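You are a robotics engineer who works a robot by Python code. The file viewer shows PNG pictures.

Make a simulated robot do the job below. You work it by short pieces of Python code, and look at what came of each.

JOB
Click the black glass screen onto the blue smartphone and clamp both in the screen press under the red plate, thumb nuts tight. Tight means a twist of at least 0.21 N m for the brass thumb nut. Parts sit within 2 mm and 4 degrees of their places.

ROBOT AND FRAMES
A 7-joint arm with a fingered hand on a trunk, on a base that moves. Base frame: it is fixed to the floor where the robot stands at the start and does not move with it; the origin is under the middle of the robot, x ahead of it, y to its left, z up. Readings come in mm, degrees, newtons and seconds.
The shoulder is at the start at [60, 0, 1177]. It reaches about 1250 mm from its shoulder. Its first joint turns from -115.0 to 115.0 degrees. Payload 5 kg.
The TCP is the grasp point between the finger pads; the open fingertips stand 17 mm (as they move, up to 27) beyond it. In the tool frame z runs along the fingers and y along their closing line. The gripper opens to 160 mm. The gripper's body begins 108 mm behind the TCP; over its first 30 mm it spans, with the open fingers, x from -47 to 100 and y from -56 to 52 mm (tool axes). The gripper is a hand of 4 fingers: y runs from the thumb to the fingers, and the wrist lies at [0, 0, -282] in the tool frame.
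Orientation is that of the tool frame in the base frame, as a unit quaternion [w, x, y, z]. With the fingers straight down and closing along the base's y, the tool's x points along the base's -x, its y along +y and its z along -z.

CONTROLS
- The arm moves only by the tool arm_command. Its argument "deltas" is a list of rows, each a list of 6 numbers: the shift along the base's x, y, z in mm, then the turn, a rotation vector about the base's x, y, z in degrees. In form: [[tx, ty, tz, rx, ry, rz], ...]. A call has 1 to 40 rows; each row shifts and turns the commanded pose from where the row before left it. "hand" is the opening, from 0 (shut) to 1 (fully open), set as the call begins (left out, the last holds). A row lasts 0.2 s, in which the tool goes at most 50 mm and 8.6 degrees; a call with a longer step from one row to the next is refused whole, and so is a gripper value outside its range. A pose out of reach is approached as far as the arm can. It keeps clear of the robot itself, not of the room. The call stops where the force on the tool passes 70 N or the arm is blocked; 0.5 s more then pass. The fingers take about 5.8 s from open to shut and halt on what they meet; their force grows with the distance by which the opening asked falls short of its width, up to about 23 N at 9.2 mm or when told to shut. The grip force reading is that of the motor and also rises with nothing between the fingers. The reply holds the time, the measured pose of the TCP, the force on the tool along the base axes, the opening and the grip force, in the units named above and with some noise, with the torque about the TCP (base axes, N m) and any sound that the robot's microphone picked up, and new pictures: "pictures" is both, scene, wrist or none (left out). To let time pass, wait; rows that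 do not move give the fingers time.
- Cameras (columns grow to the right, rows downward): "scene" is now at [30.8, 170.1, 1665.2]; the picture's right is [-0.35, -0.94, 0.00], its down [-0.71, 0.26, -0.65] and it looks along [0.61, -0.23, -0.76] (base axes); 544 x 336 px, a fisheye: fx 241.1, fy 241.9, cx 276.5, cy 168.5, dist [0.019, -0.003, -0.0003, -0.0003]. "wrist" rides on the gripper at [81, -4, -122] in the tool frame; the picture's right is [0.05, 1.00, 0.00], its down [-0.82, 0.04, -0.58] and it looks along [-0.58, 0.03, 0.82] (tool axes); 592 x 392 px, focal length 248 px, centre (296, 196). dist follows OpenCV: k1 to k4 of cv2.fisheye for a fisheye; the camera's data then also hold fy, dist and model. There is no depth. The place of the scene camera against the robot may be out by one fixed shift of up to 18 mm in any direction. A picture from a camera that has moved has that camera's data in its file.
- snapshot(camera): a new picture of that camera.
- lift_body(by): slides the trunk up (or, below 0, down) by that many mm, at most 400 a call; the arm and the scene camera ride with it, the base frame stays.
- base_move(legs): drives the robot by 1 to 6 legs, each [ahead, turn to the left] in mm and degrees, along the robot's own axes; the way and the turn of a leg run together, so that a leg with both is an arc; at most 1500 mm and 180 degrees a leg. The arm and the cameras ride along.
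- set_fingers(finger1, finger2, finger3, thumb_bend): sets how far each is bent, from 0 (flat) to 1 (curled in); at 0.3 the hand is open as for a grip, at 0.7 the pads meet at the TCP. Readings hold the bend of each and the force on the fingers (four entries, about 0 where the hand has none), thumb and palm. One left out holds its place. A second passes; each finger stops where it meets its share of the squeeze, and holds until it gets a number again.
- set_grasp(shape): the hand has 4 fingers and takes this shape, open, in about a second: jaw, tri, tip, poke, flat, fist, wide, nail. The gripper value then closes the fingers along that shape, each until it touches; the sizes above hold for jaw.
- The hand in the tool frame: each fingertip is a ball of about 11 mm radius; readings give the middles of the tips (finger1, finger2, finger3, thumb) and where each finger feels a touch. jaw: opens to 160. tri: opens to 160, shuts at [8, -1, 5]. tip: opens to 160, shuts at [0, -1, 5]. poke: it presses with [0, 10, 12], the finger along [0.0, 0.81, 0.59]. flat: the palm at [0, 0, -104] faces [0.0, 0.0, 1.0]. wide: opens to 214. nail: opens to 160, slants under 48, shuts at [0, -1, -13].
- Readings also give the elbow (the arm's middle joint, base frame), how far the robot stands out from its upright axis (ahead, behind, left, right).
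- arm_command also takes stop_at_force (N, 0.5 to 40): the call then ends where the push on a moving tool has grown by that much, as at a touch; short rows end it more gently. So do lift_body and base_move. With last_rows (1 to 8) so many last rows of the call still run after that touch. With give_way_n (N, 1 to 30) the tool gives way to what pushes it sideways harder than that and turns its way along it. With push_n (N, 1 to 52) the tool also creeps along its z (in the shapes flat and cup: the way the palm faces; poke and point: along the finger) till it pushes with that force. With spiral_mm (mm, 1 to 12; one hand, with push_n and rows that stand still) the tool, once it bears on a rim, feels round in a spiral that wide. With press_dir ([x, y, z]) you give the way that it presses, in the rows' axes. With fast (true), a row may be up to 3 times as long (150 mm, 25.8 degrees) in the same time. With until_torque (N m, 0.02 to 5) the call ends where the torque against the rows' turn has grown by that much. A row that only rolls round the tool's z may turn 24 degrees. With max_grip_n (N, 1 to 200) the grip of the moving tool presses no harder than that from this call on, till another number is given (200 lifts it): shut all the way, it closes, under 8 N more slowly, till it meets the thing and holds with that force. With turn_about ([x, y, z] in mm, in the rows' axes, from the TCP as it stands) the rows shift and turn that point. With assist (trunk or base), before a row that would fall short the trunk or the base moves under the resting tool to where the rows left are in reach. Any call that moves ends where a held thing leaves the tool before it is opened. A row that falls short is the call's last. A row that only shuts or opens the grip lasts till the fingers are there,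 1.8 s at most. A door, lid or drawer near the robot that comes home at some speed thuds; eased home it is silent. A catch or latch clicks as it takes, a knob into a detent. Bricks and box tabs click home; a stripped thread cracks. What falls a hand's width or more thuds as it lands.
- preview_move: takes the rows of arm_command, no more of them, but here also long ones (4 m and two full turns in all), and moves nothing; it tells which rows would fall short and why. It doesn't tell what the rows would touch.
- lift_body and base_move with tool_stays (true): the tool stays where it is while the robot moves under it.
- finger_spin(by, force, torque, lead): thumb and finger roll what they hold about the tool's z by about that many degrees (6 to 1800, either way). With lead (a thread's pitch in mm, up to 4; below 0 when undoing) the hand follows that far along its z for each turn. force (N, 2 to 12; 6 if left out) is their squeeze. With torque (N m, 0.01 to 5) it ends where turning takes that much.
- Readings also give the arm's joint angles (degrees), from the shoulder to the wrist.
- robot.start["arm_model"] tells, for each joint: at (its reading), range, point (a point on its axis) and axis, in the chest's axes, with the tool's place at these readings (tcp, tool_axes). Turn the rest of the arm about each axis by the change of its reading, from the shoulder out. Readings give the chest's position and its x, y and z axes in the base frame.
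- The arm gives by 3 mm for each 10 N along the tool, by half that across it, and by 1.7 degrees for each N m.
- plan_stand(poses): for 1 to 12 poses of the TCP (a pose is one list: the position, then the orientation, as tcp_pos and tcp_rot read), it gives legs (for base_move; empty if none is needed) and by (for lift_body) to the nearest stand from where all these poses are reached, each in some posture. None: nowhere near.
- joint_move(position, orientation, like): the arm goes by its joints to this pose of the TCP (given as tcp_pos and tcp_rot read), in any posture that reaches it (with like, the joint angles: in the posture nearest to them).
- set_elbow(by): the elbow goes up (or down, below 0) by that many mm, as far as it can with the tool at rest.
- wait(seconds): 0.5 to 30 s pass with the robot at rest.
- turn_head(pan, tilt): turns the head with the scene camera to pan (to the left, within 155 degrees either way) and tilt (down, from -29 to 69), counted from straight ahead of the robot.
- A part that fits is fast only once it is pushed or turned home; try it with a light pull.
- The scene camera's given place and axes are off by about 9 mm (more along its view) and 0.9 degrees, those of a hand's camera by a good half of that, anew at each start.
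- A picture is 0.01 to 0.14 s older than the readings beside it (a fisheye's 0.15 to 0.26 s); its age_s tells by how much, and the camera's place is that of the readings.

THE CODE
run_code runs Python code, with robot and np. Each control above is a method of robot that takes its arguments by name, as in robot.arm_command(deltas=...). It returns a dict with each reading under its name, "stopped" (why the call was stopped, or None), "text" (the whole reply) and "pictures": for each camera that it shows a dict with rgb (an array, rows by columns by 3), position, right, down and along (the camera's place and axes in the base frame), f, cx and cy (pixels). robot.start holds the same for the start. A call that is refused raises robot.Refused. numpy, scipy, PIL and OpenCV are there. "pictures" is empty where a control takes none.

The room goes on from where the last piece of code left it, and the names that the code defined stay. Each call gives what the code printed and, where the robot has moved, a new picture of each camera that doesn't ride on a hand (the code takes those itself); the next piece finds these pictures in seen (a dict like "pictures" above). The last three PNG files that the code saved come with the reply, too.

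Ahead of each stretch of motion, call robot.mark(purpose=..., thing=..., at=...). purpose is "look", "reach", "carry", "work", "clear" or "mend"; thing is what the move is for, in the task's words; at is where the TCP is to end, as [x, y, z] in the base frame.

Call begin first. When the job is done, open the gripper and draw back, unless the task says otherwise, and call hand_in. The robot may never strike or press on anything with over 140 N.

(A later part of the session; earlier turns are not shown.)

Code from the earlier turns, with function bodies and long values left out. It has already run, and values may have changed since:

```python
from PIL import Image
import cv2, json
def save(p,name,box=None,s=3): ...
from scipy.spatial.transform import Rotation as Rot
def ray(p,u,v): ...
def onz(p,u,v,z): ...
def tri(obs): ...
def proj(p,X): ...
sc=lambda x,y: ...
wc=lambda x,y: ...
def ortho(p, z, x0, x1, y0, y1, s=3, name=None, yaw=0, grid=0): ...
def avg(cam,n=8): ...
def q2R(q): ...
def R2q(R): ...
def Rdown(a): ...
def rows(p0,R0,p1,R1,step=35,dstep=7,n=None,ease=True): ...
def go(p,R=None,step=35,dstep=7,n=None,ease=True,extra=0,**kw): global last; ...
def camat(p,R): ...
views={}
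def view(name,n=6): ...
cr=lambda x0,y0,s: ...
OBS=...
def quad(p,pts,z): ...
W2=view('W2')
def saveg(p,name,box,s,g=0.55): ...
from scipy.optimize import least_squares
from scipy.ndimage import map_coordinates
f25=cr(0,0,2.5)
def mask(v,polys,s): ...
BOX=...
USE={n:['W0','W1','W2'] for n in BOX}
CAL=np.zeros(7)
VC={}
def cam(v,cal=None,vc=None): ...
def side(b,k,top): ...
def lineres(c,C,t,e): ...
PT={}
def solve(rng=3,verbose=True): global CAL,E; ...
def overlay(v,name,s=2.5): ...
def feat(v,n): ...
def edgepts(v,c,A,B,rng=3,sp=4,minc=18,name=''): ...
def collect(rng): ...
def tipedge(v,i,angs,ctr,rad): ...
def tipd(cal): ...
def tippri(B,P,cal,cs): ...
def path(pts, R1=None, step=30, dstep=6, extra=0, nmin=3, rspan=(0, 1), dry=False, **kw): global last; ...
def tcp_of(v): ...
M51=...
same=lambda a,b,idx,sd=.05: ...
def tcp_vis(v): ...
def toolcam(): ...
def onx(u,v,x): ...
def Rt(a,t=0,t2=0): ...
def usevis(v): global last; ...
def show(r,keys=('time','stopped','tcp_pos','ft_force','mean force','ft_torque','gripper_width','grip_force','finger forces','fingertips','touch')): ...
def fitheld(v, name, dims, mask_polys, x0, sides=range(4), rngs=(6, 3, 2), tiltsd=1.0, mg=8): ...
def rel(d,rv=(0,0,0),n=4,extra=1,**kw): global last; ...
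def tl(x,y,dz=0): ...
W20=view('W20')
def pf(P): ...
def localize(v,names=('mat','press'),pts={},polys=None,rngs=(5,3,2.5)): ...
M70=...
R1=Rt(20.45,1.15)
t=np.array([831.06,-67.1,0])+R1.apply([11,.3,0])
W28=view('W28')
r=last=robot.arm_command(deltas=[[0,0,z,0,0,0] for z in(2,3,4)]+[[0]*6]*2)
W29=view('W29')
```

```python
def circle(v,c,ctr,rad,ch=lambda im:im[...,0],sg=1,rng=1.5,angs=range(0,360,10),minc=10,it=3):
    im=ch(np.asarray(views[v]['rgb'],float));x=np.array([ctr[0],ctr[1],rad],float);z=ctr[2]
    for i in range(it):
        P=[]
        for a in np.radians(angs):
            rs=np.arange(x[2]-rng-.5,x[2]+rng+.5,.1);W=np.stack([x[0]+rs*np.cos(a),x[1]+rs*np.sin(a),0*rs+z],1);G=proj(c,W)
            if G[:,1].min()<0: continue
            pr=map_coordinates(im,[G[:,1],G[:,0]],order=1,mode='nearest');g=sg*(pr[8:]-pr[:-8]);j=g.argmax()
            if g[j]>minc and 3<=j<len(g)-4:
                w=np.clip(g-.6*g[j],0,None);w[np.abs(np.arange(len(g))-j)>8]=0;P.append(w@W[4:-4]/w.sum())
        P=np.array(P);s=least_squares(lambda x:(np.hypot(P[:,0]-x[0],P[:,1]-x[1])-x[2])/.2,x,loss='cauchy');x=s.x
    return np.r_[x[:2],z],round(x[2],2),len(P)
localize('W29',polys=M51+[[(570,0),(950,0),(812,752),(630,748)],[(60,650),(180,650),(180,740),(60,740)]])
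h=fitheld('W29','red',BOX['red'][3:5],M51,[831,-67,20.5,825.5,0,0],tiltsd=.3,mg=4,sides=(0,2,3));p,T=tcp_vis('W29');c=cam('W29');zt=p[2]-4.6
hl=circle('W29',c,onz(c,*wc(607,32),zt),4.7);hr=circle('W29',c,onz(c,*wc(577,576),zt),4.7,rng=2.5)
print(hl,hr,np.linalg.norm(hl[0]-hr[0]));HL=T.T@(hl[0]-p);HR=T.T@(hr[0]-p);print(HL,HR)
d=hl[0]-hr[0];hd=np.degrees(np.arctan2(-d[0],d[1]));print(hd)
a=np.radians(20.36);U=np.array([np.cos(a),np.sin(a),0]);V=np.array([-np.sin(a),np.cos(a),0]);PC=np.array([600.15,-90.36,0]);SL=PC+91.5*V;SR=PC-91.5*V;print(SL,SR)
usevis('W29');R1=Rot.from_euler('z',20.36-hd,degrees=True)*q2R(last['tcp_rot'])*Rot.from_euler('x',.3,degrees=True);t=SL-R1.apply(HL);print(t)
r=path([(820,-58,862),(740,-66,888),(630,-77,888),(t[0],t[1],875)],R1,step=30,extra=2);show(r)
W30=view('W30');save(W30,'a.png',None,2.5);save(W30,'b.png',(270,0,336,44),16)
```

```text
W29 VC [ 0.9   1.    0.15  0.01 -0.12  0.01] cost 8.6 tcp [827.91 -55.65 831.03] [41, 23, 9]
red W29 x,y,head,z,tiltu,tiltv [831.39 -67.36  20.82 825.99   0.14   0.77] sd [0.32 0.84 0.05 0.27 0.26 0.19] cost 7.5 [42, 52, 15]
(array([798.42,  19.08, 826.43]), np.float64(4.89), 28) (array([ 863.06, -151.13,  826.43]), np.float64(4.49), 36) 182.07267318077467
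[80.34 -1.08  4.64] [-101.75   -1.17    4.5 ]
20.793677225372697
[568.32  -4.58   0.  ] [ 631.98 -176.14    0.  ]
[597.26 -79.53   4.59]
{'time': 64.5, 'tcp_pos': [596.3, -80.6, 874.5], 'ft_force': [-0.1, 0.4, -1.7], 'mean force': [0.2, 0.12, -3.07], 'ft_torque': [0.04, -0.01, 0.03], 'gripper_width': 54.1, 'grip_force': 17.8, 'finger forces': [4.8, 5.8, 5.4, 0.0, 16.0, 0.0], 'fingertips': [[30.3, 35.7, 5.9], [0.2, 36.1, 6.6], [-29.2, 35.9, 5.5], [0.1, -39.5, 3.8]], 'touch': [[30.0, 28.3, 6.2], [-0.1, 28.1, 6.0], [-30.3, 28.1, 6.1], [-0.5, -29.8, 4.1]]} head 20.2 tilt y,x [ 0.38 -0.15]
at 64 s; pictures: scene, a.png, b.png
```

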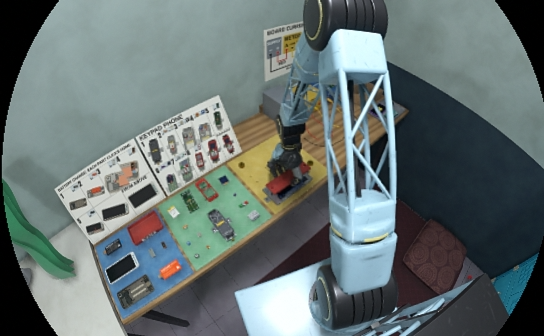

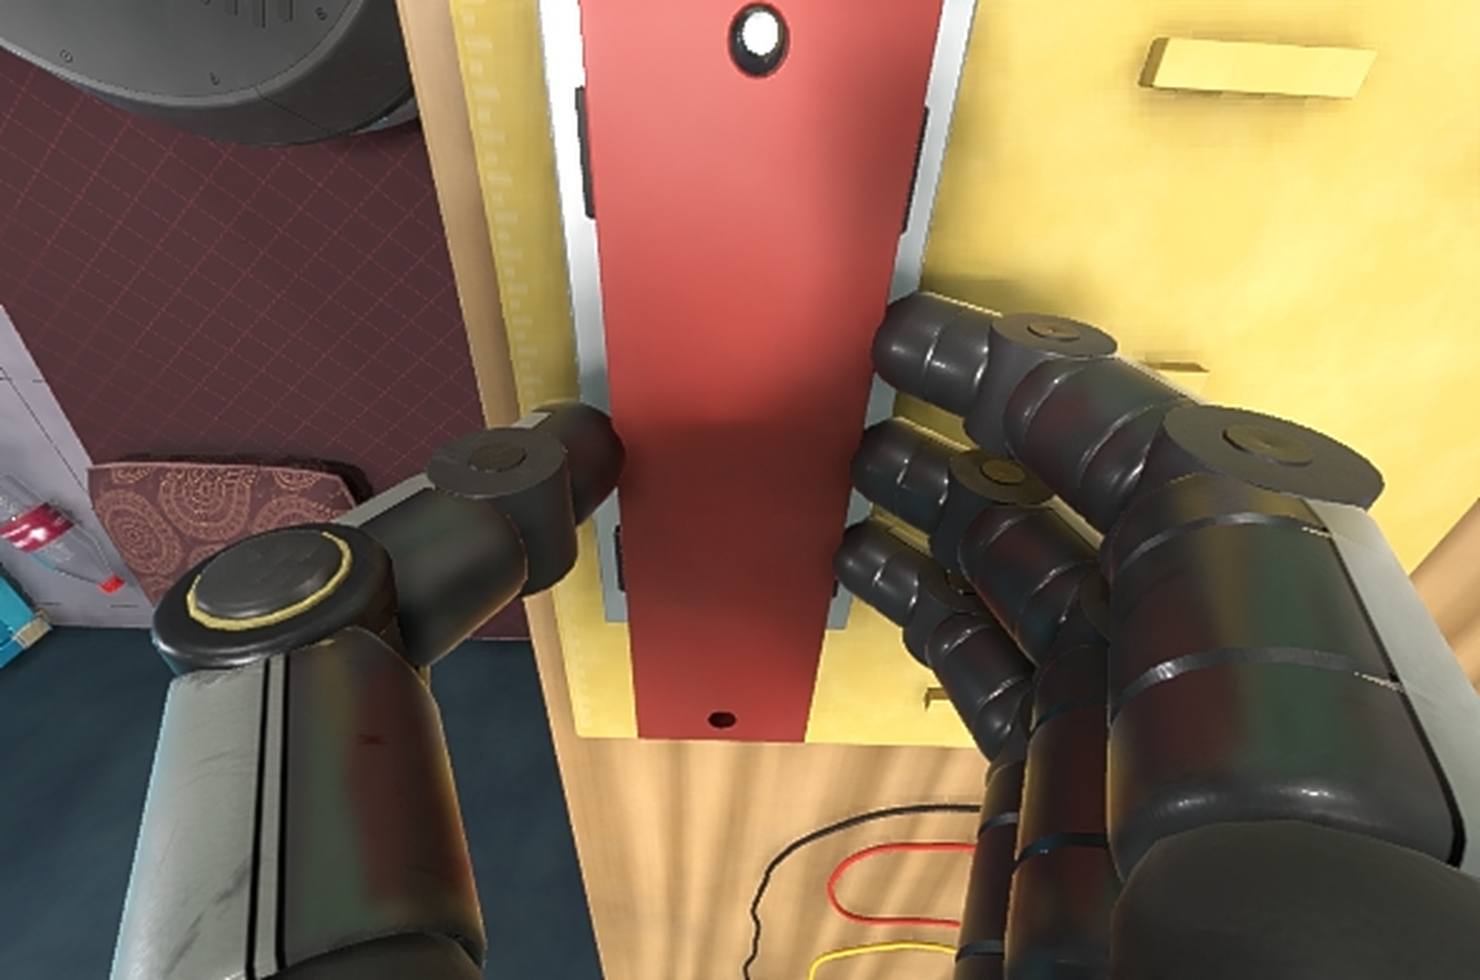

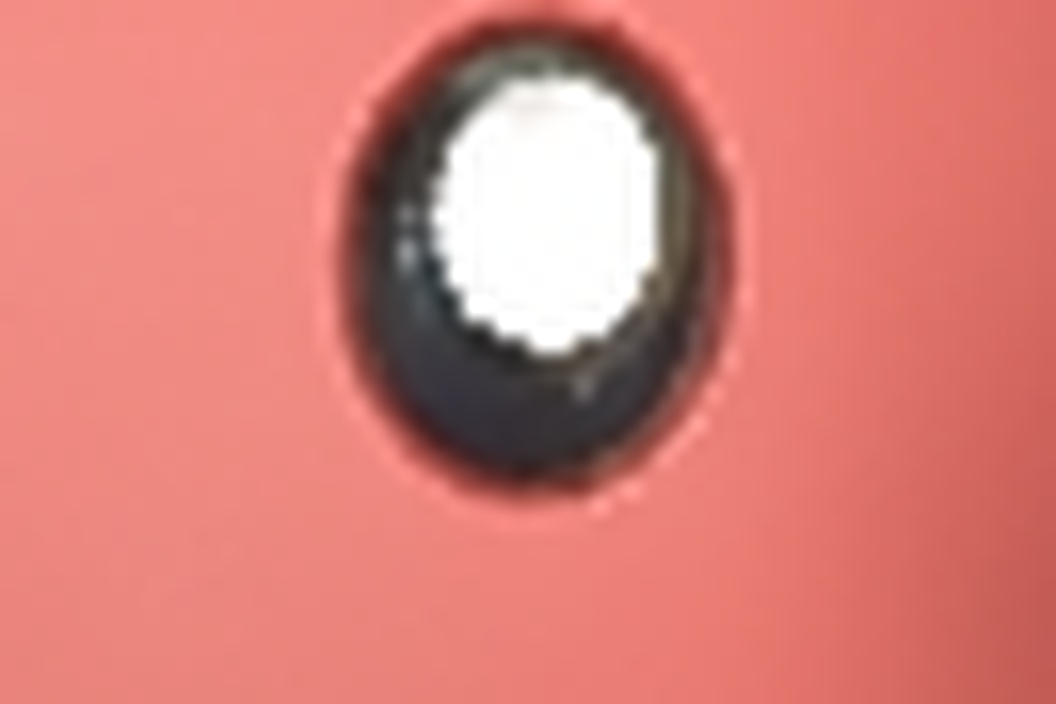

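```python
PLM=[(583,0),(941,0),(806,742),(638,738)]
localize('W30',polys=M51+[PLM],pts={'pNR':f25(607,622),'pFR':f25(846,629)});c=cam('W30');p,T=tcp_vis('W30')
k=cr(270,0,16);st=circle('W30',c,onz(c,*k(548,212),856),3,sg=-1,rng=1);hl=circle('W30',c,p+T@HL,4.8)
print(st,hl,SL);print('L',T.T@(st[0]-hl[0]),T.T@(SL-p-T@HL),'R',T.T@(SR-p-T@np.array([-102.6,-1.17,4.5])),np.degrees(T[2,:2]))
```

```text
W30 VC [ 0.46 -0.34  0.51  0.02 -0.01 -0.04] cost 8.7 tcp [597.03 -80.66 875.23] [6, 53, 17, 30, 43]
(array([568.35,  -4.07, 856.  ]), np.float64(3.15), 36) (array([568.23,  -5.6 , 870.47]), np.float64(4.91), 28) [568.32  -4.58   0.  ]
L [ 1.41  0.51 14.47] [  2.09  -7.66 870.38] R [  2.02  -7.17 870.76] [-0.07  0.53]
at 64 s; pictures: none, as the robot has not moved
```

```python
def platechk(v):
    q=view(v);localize(v,polys=M51+[PLM]);c=cam(v);p,T=tcp_vis(v)
    st=circle(v,c,np.r_[SL[:2],856],3.1,sg=-1,rng=1.2);hl=circle(v,c,p+T@HL,4.8)
    print(st,hl,'L',pf(st[0])-pf(hl[0]),pf(SL)-pf(p+T@HL),'R',pf(SR)-pf(p+T@np.array([-102.6,-1.17,4.5])),np.degrees(T[2,:2]))
    save(q,'b.png',(270,0,336,44),12);save(q,'a.png',None,2)
r=rel(V*1.0+U*.55+[0,0,-5],(0,0,.13),n=3,extra=2);show(r);platechk('W31')
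```

```text
{'time': 65.6, 'tcp_pos': [599.3, -79.4, 869.4], 'ft_force': [0.2, 0.4, -3.0], 'mean force': [-0.16, 0.08, -3.06], 'ft_torque': [0.07, 0.03, 0.02], 'gripper_width': 54.1, 'grip_force': 18.2, 'finger forces': [4.9, 5.7, 5.4, 0.1, 16.0, 0.1], 'fingertips': [[30.3, 35.7, 5.9], [0.2, 36.1, 6.6], [-29.2, 35.9, 5.5], [0.1, -39.5, 3.8]], 'touch': [[30.4, 28.4, 5.9], [-0.4, 28.4, 6.3], [-30.2, 27.9, 5.5], [0.1, -29.6, 4.0]]} head 20.2 tilt y,x [ 0.38 -0.15]
W31 VC [-0.41 -0.11 -0.2   0.13  0.12 -0.03] cost 9.5 tcp [597.48 -79.02 870.52] [4, 54, 18, 31, 43, 2]
(array([568.24,  -4.04, 856.  ]), np.float64(3.2), 36) (array([568.61,  -4.01, 865.76]), np.float64(4.91), 28) L [-0.36  0.11] [-0.5  -0.39] R [-0.18 -0.47] [-0.08  0.5 ]
at 66 s; pictures: scene, b.png, a.png
```

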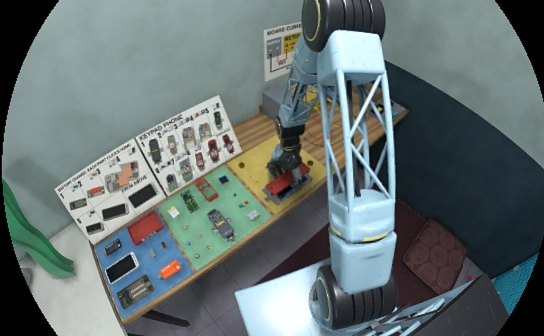

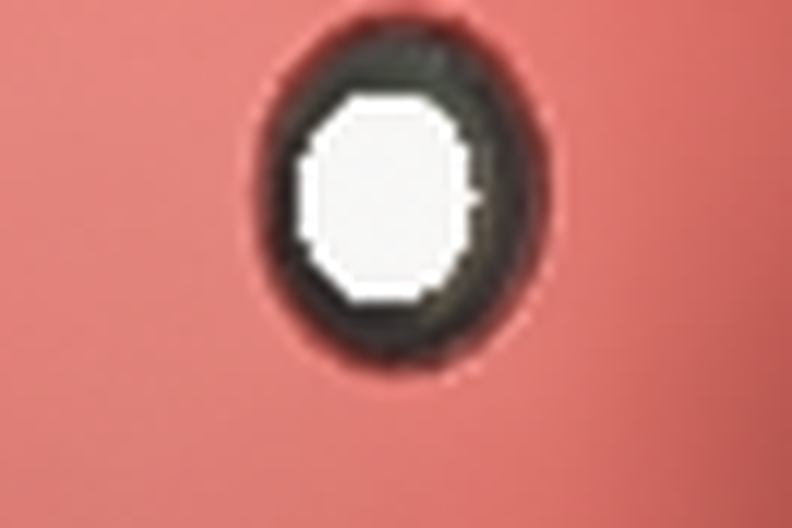

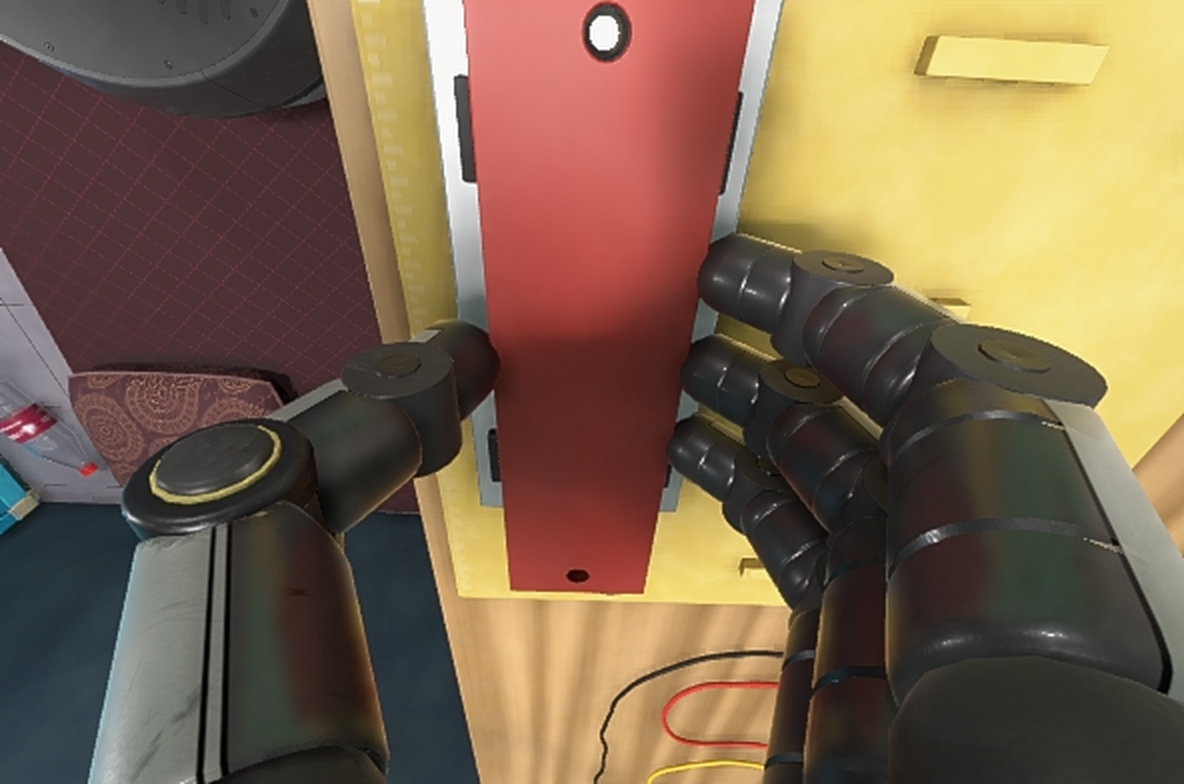

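```python
D=[[-.15,-.05,-1.5,0,0,0]]+[[0,0,z,0,0,0] for z in(-1.5,-1.5,-2,-3,-4,-4,-3,-2,-1.5,-1,-1,-1,-1,-1,-1)]
r=last=robot.arm_command(deltas=D,stop_at_force=3.5);show(r)
W32=view('W32');save(W32,'a.png',None,2.5)
```

```text
{'time': 68.6, 'stopped': "stopped in row 13: the force on the tool changed by as much as was asked; the commanded pose now lies on the row's line, as far along as the tool got", 'tcp_pos': [597.0, -79.1, 845.6], 'ft_force': [-0.8, -0.7, -2.0], 'ft_torque': [-0.01, 0.0, -0.03], 'gripper_width': 54.1, 'grip_force': 18.0, 'finger forces': [5.2, 5.6, 5.5, 0.0, 16.3, 0.1], 'fingertips': [[30.3, 35.7, 5.9], [0.2, 36.1, 6.6], [-29.2, 35.9, 5.5], [0.1, -39.5, 3.8]], 'touch': [[29.2, 27.8, 6.2], [-0.8, 27.8, 5.5], [-30.0, 28.1, 6.4], [-0.1, -30.3, 3.5]]} head 20.05 tilt y,x [ 0.45 -0.24]
at 69 s; pictures: scene, a.png
```

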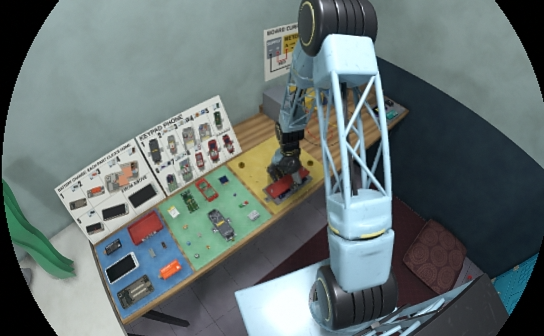

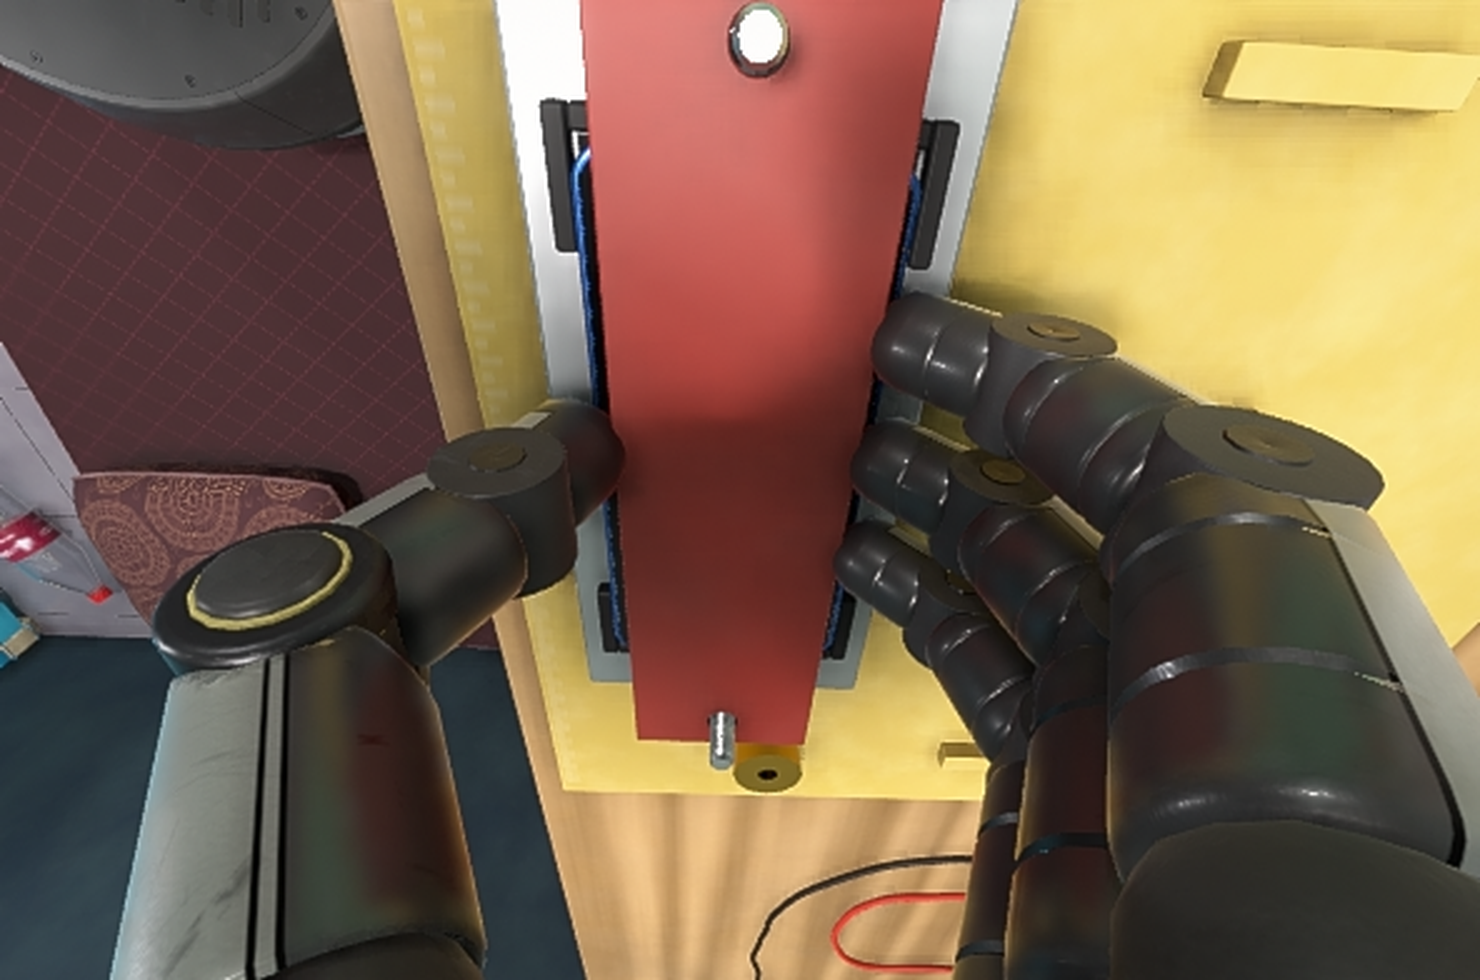

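```python
robot.mark(purpose='clear',thing='red plate',at=[612,-110,905])
r=last=robot.arm_command(deltas=[[0,0,-.3,0,0,0],[0]*6],hand=67/160);show(r)
W33=view('W33');save(W33,'b.png',(180,0,420,330),3)
r=path([(598,-80,880),(612,-110,908)],step=22);show(r)
robot.mark(purpose='reach',thing='brass thumb nut',at=[676,-235,822])
r=last=robot.set_grasp(shape='tip');print(r['text'])
W34=view('W34');save(W34,'a.png',None,2.5)
save(W28,'c.png',(15,255,85,310),14)
```

```text
{'time': 70.0, 'tcp_pos': [597.3, -79.4, 845.1], 'ft_force': [0.8, 0.9, 0.8], 'ft_torque': [-0.01, -0.02, -0.01], 'gripper_width': 67.1, 'grip_force': 0.1, 'finger forces': [0.0, 0.0, 0.0, 0.0, 0.0, 0.1], 'fingertips': [[30.6, 43.2, 5.6], [0.4, 43.0, 6.0], [-29.7, 42.9, 6.5], [0.2, -46.3, 4.4]]} head 20.27 tilt y,x [ 0.48 -0.09]
{'time': 71.6, 'tcp_pos': [612.7, -111.2, 909.3], 'ft_force': [0.2, -1.3, 0.0], 'ft_torque': [-0.03, 0.02, -0.02], 'gripper_width': 67.2, 'grip_force': 0.0, 'finger forces': [0.0, 0.1, 0.0, 0.0, 0.1, 0.1], 'fingertips': [[30.1, 44.1, 5.8], [0.4, 43.0, 6.0], [-29.7, 42.9, 6.5], [0.2, -46.3, 4.4]]} head 20.27 tilt y,x [ 0.48 -0.09]
time: 72.5
tcp_pos: [612.5, -110.4, 909.1]
tcp_rot: [0.003, 0.572, 0.821, 0.003]
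ft_force: [0.0, 0.1, -0.3]
ft_torque: [0.01, -0.03, 0.02]
gripper_width: 160.0
grip_force: 0.0
shape: tip
bend: [0.07, 0.3, 0.07, 0.31]
finger forces: [0.0, 0.0, 0.1, 0.1, 0.0, 0.0]
fingertips: [[30.2, 118.4, -10.2], [0.1, 89.9, 7.7], [-29.7, 117.4, -7.4], [-0.2, -90.4, 5.7]]
joint angles: [16.0, 33.0, 5.5, 119.2, -6.3, 27.7, -25.9]
elbow: [355.5, -80.7, 1570.9]
trunk travel left (down, up): [-532.0, 458.0]
robot x, y, heading: [2.7, 3.0, -0.1]
stands out: [750.0, 310.0, 350.0, 350.0]
chest position: [-0.6, 0.1, 1180.5]
chest axes: [[1.0, 0.0, 0.0002], [0.0, 1.0, -0.0006], [-0.0002, 0.0006, 1.0]]
head pan, tilt: [-20.3, 49.7]
at 73 s; pictures: scene, b.png, a.png, c.png
```

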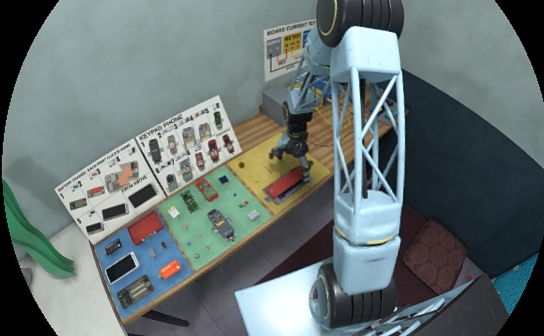

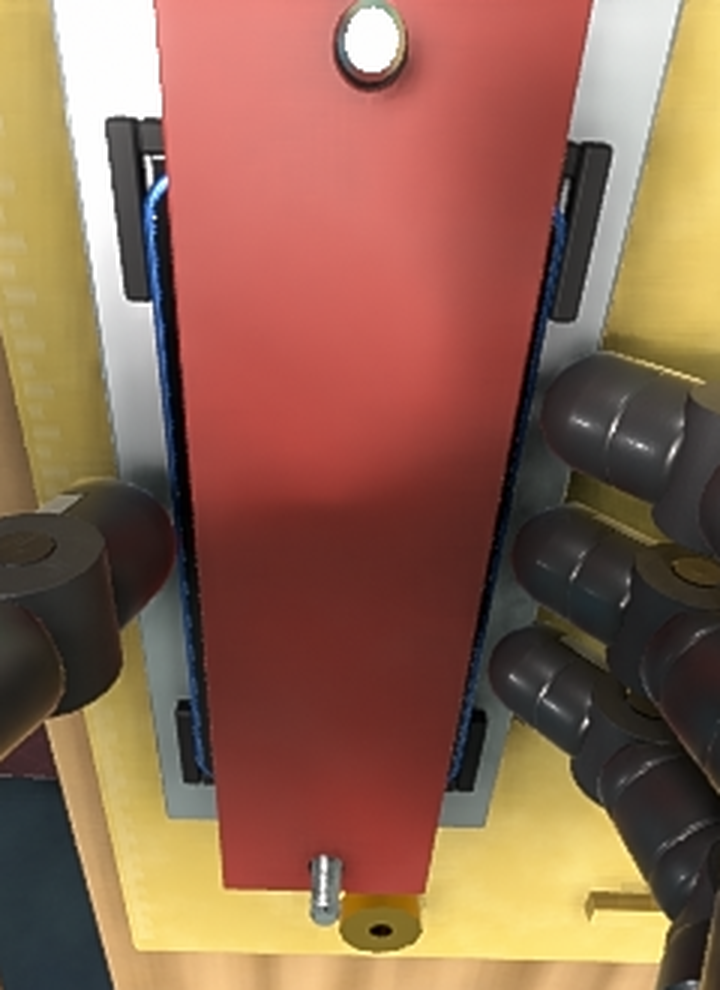

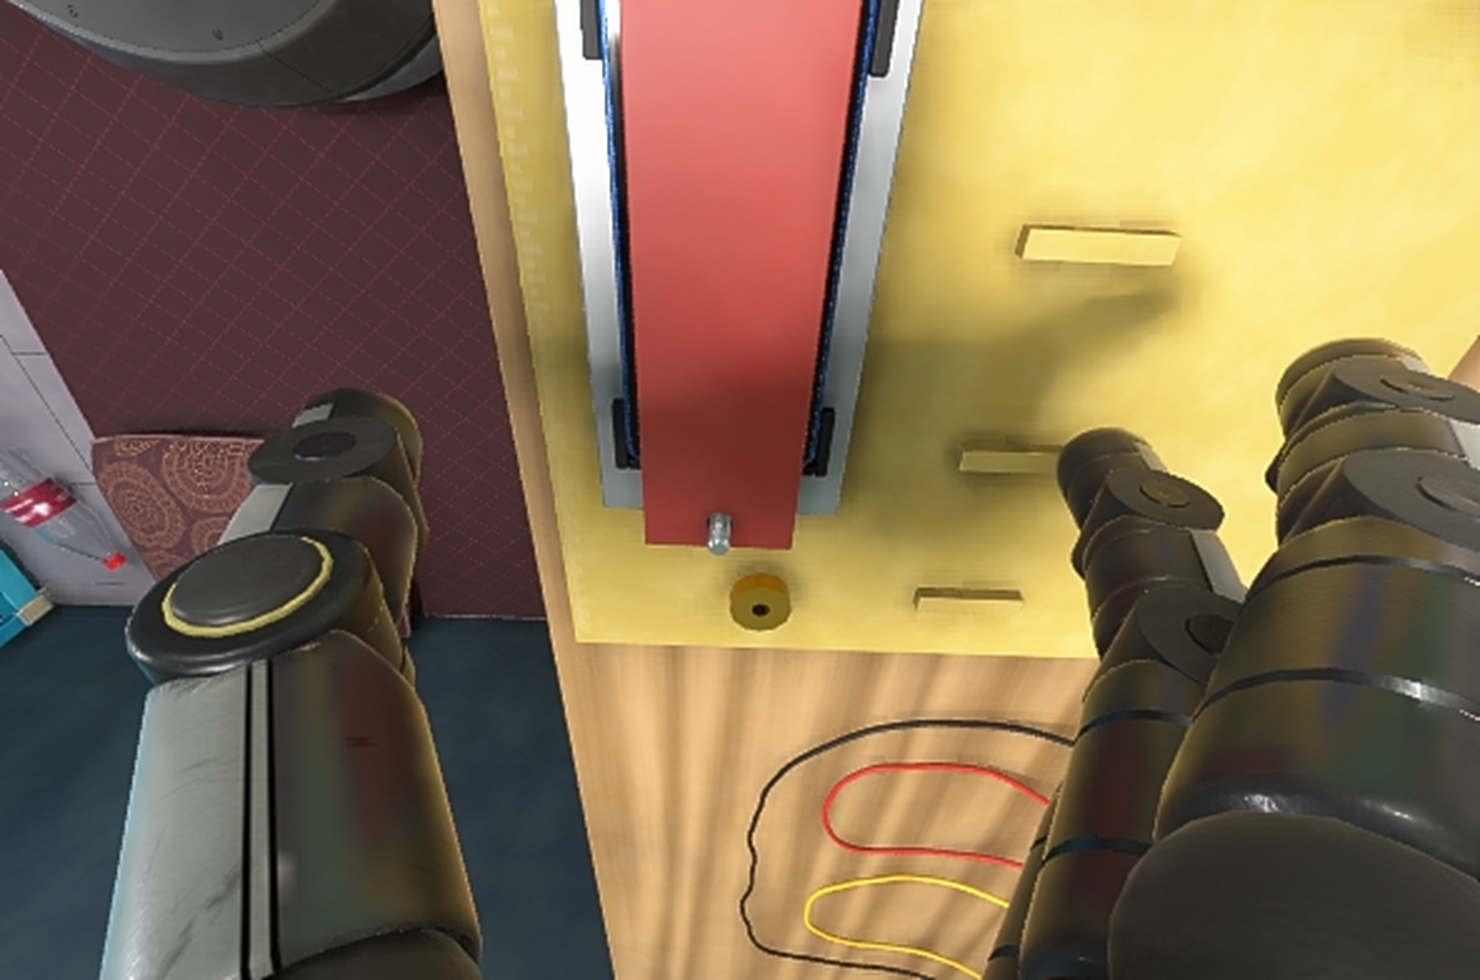

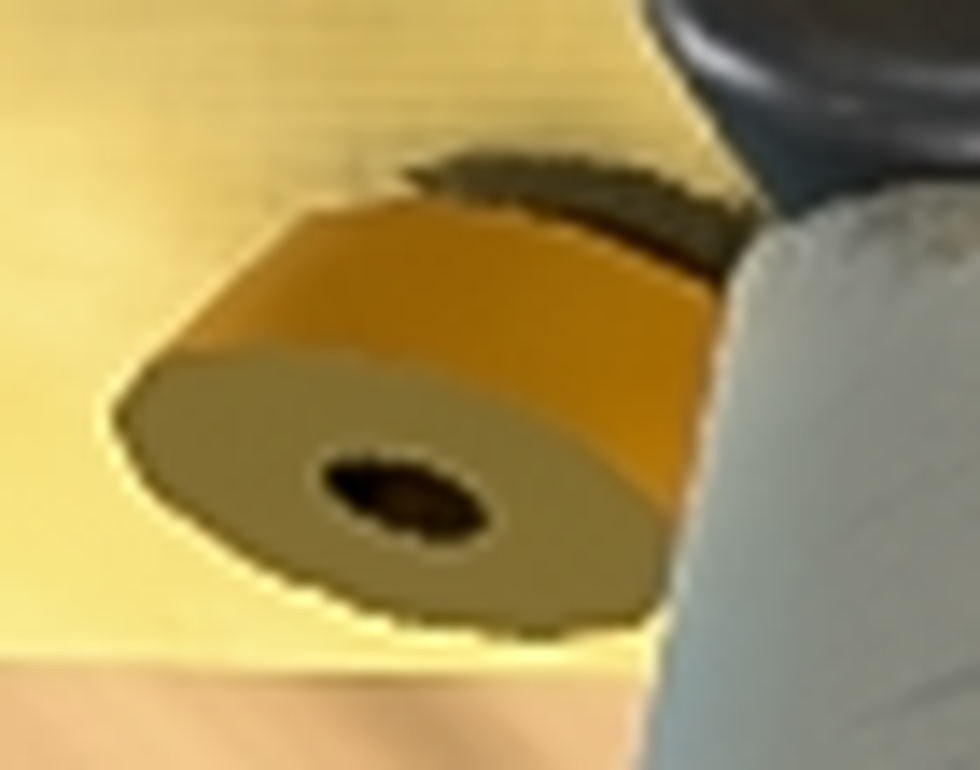

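```python
def nutfit(v,ctr,angs=range(0,360,3)):
    c=cam(v);im=np.asarray(views[v]['rgb'],float);z=ctr[2];P=[]
    for a in np.radians(angs):
        rs=np.arange(12,18,.1);W=np.stack([ctr[0]+rs*np.cos(a),ctr[1]+rs*np.sin(a),0*rs+z],1);G=proj(c,W)
        pr=np.stack([map_coordinates(im[...,ch],[G[:,1],G[:,0]],order=1) for ch in range(3)],1);g=np.linalg.norm(pr[8:]-pr[:-8],axis=1);j=g.argmax()
        if g[j]>10 and 3<=j<len(g)-4:
            w=np.clip(g-.6*g[j],0,None);w[np.abs(np.arange(len(g))-j)>6]=0;P.append(w@W[4:-4]/w.sum())
    P=np.array(P)
    def f(x):
        d=P[:,:2]-x[:2];a=(np.degrees(np.arctan2(d[:,1],d[:,0]))-x[3]+15)%30-15
        return (np.hypot(*d.T)*np.cos(np.radians(a))-x[2])/.15
    S=sorted([least_squares(f,[ctr[0],ctr[1],14.6,a0],loss='cauchy') for a0 in range(0,30,5)],key=lambda s:s.cost)
    print(v,S[0].x,round(S[0].cost,1),len(P));return S[0].x
nutfit('W10',PT['nutB']);nutfit('W20',PT['nutB']);nutfit('W1',PT['nutA']);nutfit('W0',PT['nutA'])
print(circle('W10',cam('W10'),PT['nutB'],4))
r=path([(660,-200,898),(676.1,-234.9,868),(676.1,-234.9,846)],Rt(20.4,.6),nmin=21,extra=1,hand=41/160);show(r)
W35=view('W35');save(W35,'a.png',None,2.5)
```

```text
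W10 [775.1   72.24  14.52   9.97] 16.1 113
W20 [775.    72.42  14.51  10.15] 19.9 115
W1 [ 675.89 -234.71   14.6    10.65] 71.5 100
W0 [ 676.04 -234.47   14.51    7.07] 96.1 106
(array([775.12,  72.25, 818.96]), np.float64(4.25), 36)
{'time': 77.1, 'tcp_pos': [674.8, -234.6, 846.3], 'ft_force': [-0.3, -0.2, 0.7], 'ft_torque': [0.03, -0.03, -0.02], 'gripper_width': 41.0, 'grip_force': 0.1, 'finger forces': [0.0, 0.0, 0.1, 0.0, 0.0, 0.1], 'fingertips': [[29.9, 124.3, -13.8], [-0.1, 31.2, 7.0], [-29.6, 124.5, -14.8], [-0.1, -33.4, 4.1]]} head 20.27 tilt y,x [ 0.48 -0.09]
at 77 s; pictures: scene, a.png
```

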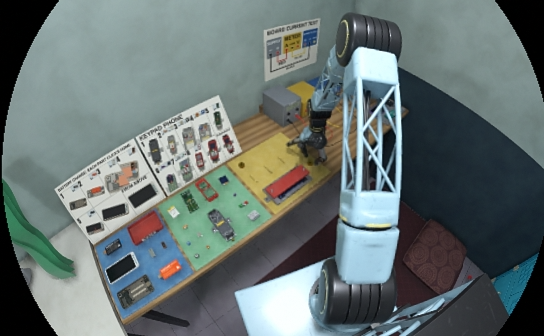

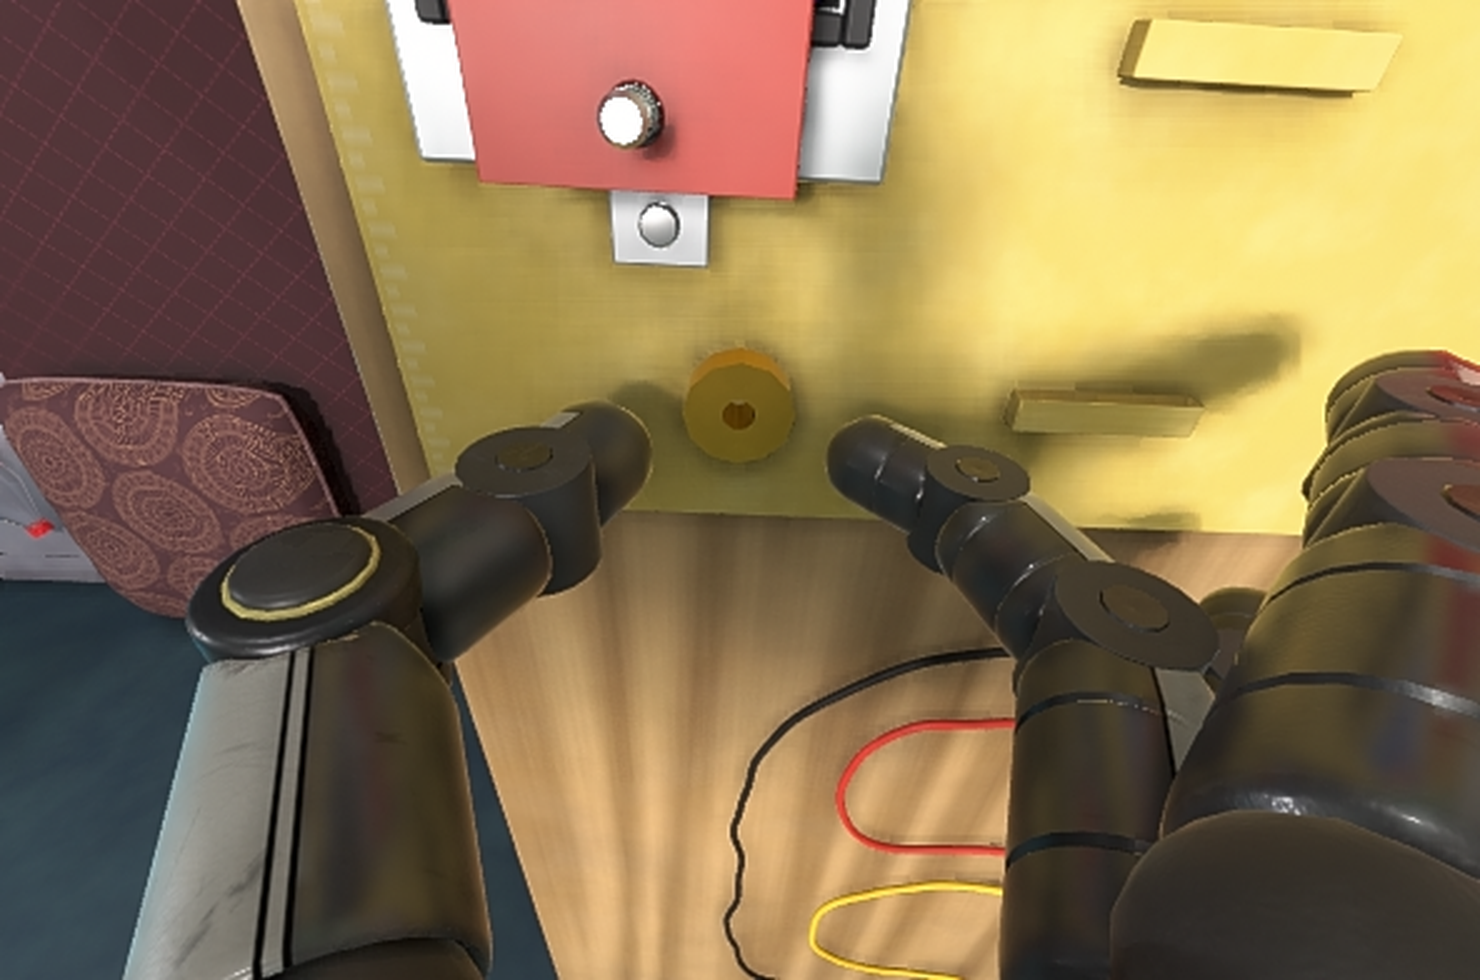

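```python
MT=[[(130,980),(180,630),(450,470),(580,398),(640,405),(680,460),(610,590),(460,670),(500,980)],[(995,980),(1005,660),(900,560),(795,460),(870,408),(1030,470),(1190,590),(1270,585),(1320,400),(1400,345),(1480,350),(1480,980)]]
localize('W35',polys=MT+[[(448,0),(820,0),(800,205),(715,205),(712,272),(608,268),(608,200),(474,186)]],pts={'pNR':f25(421,159),'pFR':f25(883,184)});c=cam('W35');p,T=tcp_vis('W35')
nA=nutfit('W35',PT['nutA']);print(circle('W35',c,PT['nutA'],4.2,ch=lambda im:im[...,1]))
st=circle('W35',c,np.r_[SR[:2],856],3.1,sg=-1,rng=1.2,ch=lambda im:im[...,1]);print(st,SR)
for z in(839,840,841,842):
    a,b=onz(c,*f25(479,181),z),onz(c,*f25(795,199),z);print(z,pf(a),pf(b),np.linalg.norm(a-b))
save(W35,'a.png',(225,20,335,200),6)
```

```text
W35 VC [ 2.78 -0.6   0.47  0.16  0.14  0.02] cost 18.4 tcp [ 676.74 -234.36  846.25] [47, 32, 16, 14, 9]
W35 [ 676.41 -234.99   14.57   35.27] 45.4 116
(array([ 676.41, -234.98,  818.71]), np.float64(4.33), 36)
(array([ 632.36, -177.03,  856.  ]), np.float64(3.13), 36) [ 631.98 -176.14    0.  ]
839 [ -29.79 -104.69] [  29.24 -104.95] 59.035570790793166
840 [ -29.42 -104.53] [  29.15 -104.78] 58.57132019127359
841 [ -29.04 -104.37] [  29.06 -104.62] 58.10706959175392
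842 [ -28.67 -104.2 ] [  28.98 -104.45] 57.64281899223435
at 77 s; pictures: a.png
```

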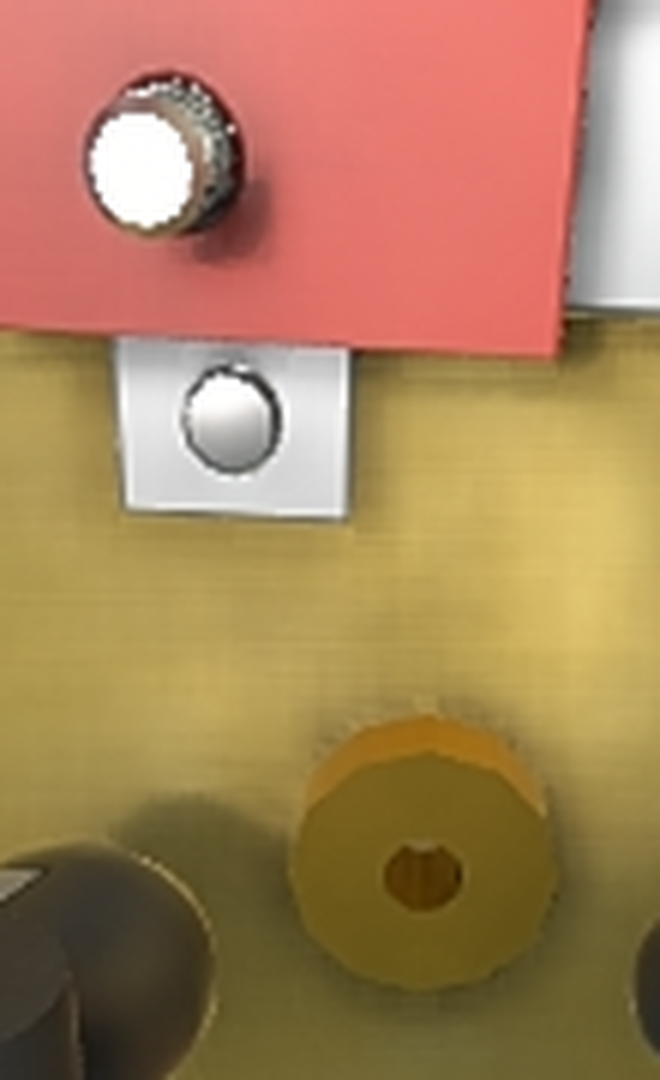

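```python
SR=np.array([632.3,-176.9,856]);SL=np.array([568.25,-4.1,856])
usevis('W35')
r=path([(676.5,-234.9,835),(676.5,-234.9,824.3)],Rt(35.3,.3),step=7,dstep=5,rspan=(0,.8),hand=38/160);show(r)
W36=view('W36');c=cam('W36');p,T=tcp_vis('W36');n=circle('W36',c,p+T@[0,0,5.6],4.25,ch=lambda im:im[...,1],rng=2.2);e=T.T@(n[0]-p);print(n,e)
r=rel(tl(.7*e[0],.7*e[1],-.5),n=1,extra=2,push_n=2.5);show(r)
r=last=robot.arm_command(deltas=[[0]*6]*5,push_n=2.5,hand=0.1,max_grip_n=8);show(r)
W37=view('W37');save(W37,'a.png',(200,100,400,260),6)
```

```text
{'time': 78.6, 'tcp_pos': [674.9, -236.2, 823.5], 'ft_force': [0.5, -0.1, 0.0], 'ft_torque': [0.0, 0.02, 0.0], 'gripper_width': 36.0, 'grip_force': 0.0, 'finger forces': [0.0, 0.0, 0.0, 0.1, 0.1, 0.0], 'fingertips': [[29.7, 122.8, -12.5], [0.8, 29.0, 5.5], [-29.9, 122.3, -12.4], [-0.2, -31.9, 4.6]]} head 35.49 tilt y,x [ 0.21 -0.15]
(array([ 674.34, -234.69,  818.06]), np.float64(4.26), 36) [-0.32  0.85  5.61]
{'time': 79.6, 'tcp_pos': [675.1, -236.4, 823.2], 'ft_force': [0.4, -0.6, 1.1], 'mean force': [-0.15, 0.24, 2.3], 'ft_torque': [-0.04, 0.06, 0.03], 'gripper_width': 36.7, 'grip_force': 0.0, 'finger forces': [0.0, 0.0, 0.0, 0.0, 1.0, 0.1], 'fingertips': [[29.7, 122.8, -12.5], [0.8, 29.0, 5.5], [-29.9, 122.3, -12.4], [-0.2, -31.9, 4.6]], 'touch': [None, None, None, [4.1, -35.9, 18.7]]} head 35.49 tilt y,x [ 0.21 -0.15]
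{'time': 81.3, 'tcp_pos': [674.9, -234.4, 823.1], 'ft_force': [0.6, -1.0, 2.4], 'mean force': [-0.23, -0.57, 2.04], 'ft_torque': [-0.02, -0.03, 0.03], 'gripper_width': 26.5, 'grip_force': 8.2, 'finger forces': [0.1, 6.4, 0.5, 0.0, 8.7, 0.0], 'fingertips': [[29.9, 109.7, -1.9], [0.1, 21.9, 6.5], [-29.8, 103.4, 0.8], [-0.5, -25.8, 3.7]], 'touch': [None, [2.0, 13.7, 5.3], [-30.0, 103.8, 10.9], [1.5, -18.9, 6.4]]} head 35.49 tilt y,x [ 0.16 -0.31]
at 81 s; pictures: scene, a.png
```

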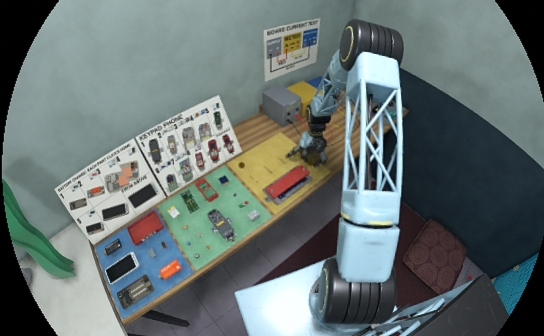

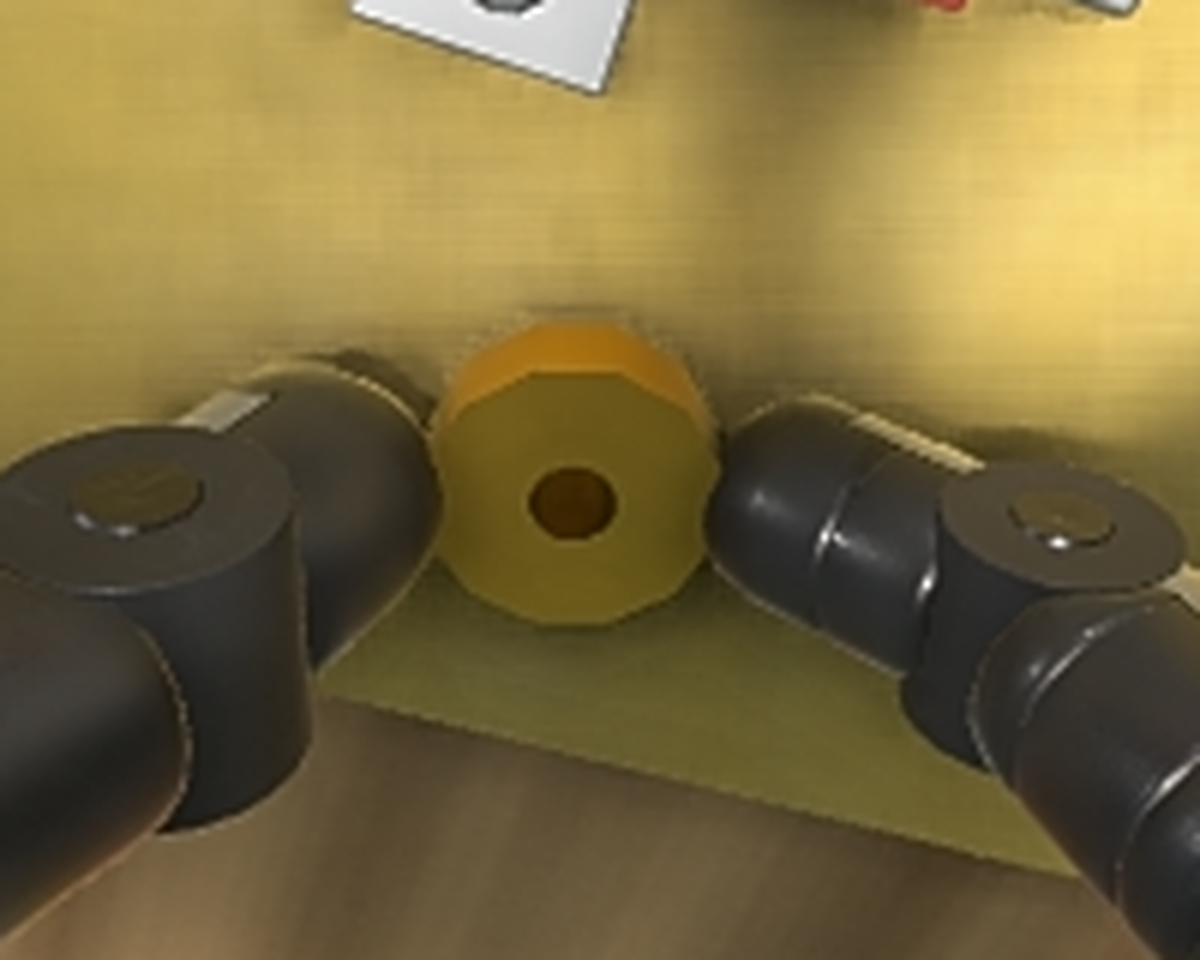

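```python
def nutpose(v,x0=(0,0,4.5,0,0,0),zsd=3,tsd=8,draw=None,skip=25,rngs=(8,4,2)):
    # nut in the tool frame: top centre x,y,z, tilts about x,y, spin
    c=toolcam();im=np.asarray(views[v]['rgb'],float);x=np.array(x0,float)
    def model(x):
        R=Rot.from_euler('xy',x[3:5],degrees=True).as_matrix();out=[]
        for kind,angs in(('top',list(range(-65,66,5))+list(range(115,246,5))),('hole',range(0,360,15)),('bot',range(-55,56,5))):
            for a in angs:
                rr=4.28 if kind=='hole' else 14.55/np.cos(np.radians((a-x[5]+15)%30-15));d=np.array([np.cos(np.radians(a)),np.sin(np.radians(a)),0])
                P=x[:3]+R@(d*rr+[0,0,15*(kind=='bot')]);out.append((P,P+R@np.array([-d[1],d[0],0])*.1))
        A=proj(c,[o[0] for o in out]);B=proj(c,[o[1] for o in out]);t=B-A;t/=np.linalg.norm(t,axis=1)[:,None];return A,np.c_[-t[:,1],t[:,0]]
    for rng in rngs:
        A,N=model(x);ss=np.arange(-rng-1,rng+1.01,.25);I=[];Q=[]
        for i,(a,n) in enumerate(zip(A,N)):
            G=a+ss[:,None]*n;pr=np.stack([map_coordinates(im[...,ch],[G[:,1],G[:,0]],order=1) for ch in range(3)],1);g=np.linalg.norm(pr[6:]-pr[:-6],axis=1);j=g.argmax()
            if g[j]>7 and 2<=j<len(g)-3:
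                w=np.clip(g-.6*g[j],0,None);w[np.abs(np.arange(len(g))-j)>3]=0;I.append(i);Q.append(w@G[3:-3]/w.sum())
        Q=np.array(Q);f=lambda x:np.r_[((model(x)[0][I]-Q)*N[I]).sum(1)/.4,(x[2]-x0[2])/zsd,x[3:5]/tsd]
        S=[least_squares(f,np.r_[x[:5],x[5]+a],loss='cauchy',max_nfev=25) for a in((0,10,20) if rng==rngs[-1] else (0,))];s=min(S,key=lambda s:s.cost);x=s.x
    R=Rot.from_euler('xy',x[3:5],degrees=True);bot=x[:3]+R.apply([0,0,15])
    print(v,'nut top',x[:3],'tilt',x[3:5],'spin',round((x[5]+15)%30-15,1),'bottom',bot,'cost',round(s.cost,1),len(I))
    if draw:
        sc_=8;A,_=model(x);m=A.mean(0).round().astype(int);x0_,y0_=max(0,m[0]-70),max(0,m[1]-55)
        I2=cv2.resize(np.asarray(views[v]['rgb'])[y0_:y0_+110,x0_:x0_+140],None,fx=sc_,fy=sc_,interpolation=cv2.INTER_CUBIC)
        for a in A: cv2.circle(I2,tuple(int(round(t)) for t in (a-[x0_,y0_]+.5)*sc_),1,(0,255,255),-1)
        Image.fromarray(I2).save(draw)
    return x,bot
nutpose('W36',(0,0,5.5,0,0,0));nutpose('W37',(2,-1,4.5,0,0,0),draw='a.png');
```

```text
W36 nut top [-0.08  0.83  5.15] tilt [0.33 0.27] spin -0.3 bottom [-0.01  0.75 20.15] cost 13.2 91
W37 nut top [ 0.25 -0.57  3.79] tilt [1.07 0.42] spin -1.8 bottom [ 0.36 -0.86 18.78] cost 14.1 90
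at 81 s; pictures: a.png
```

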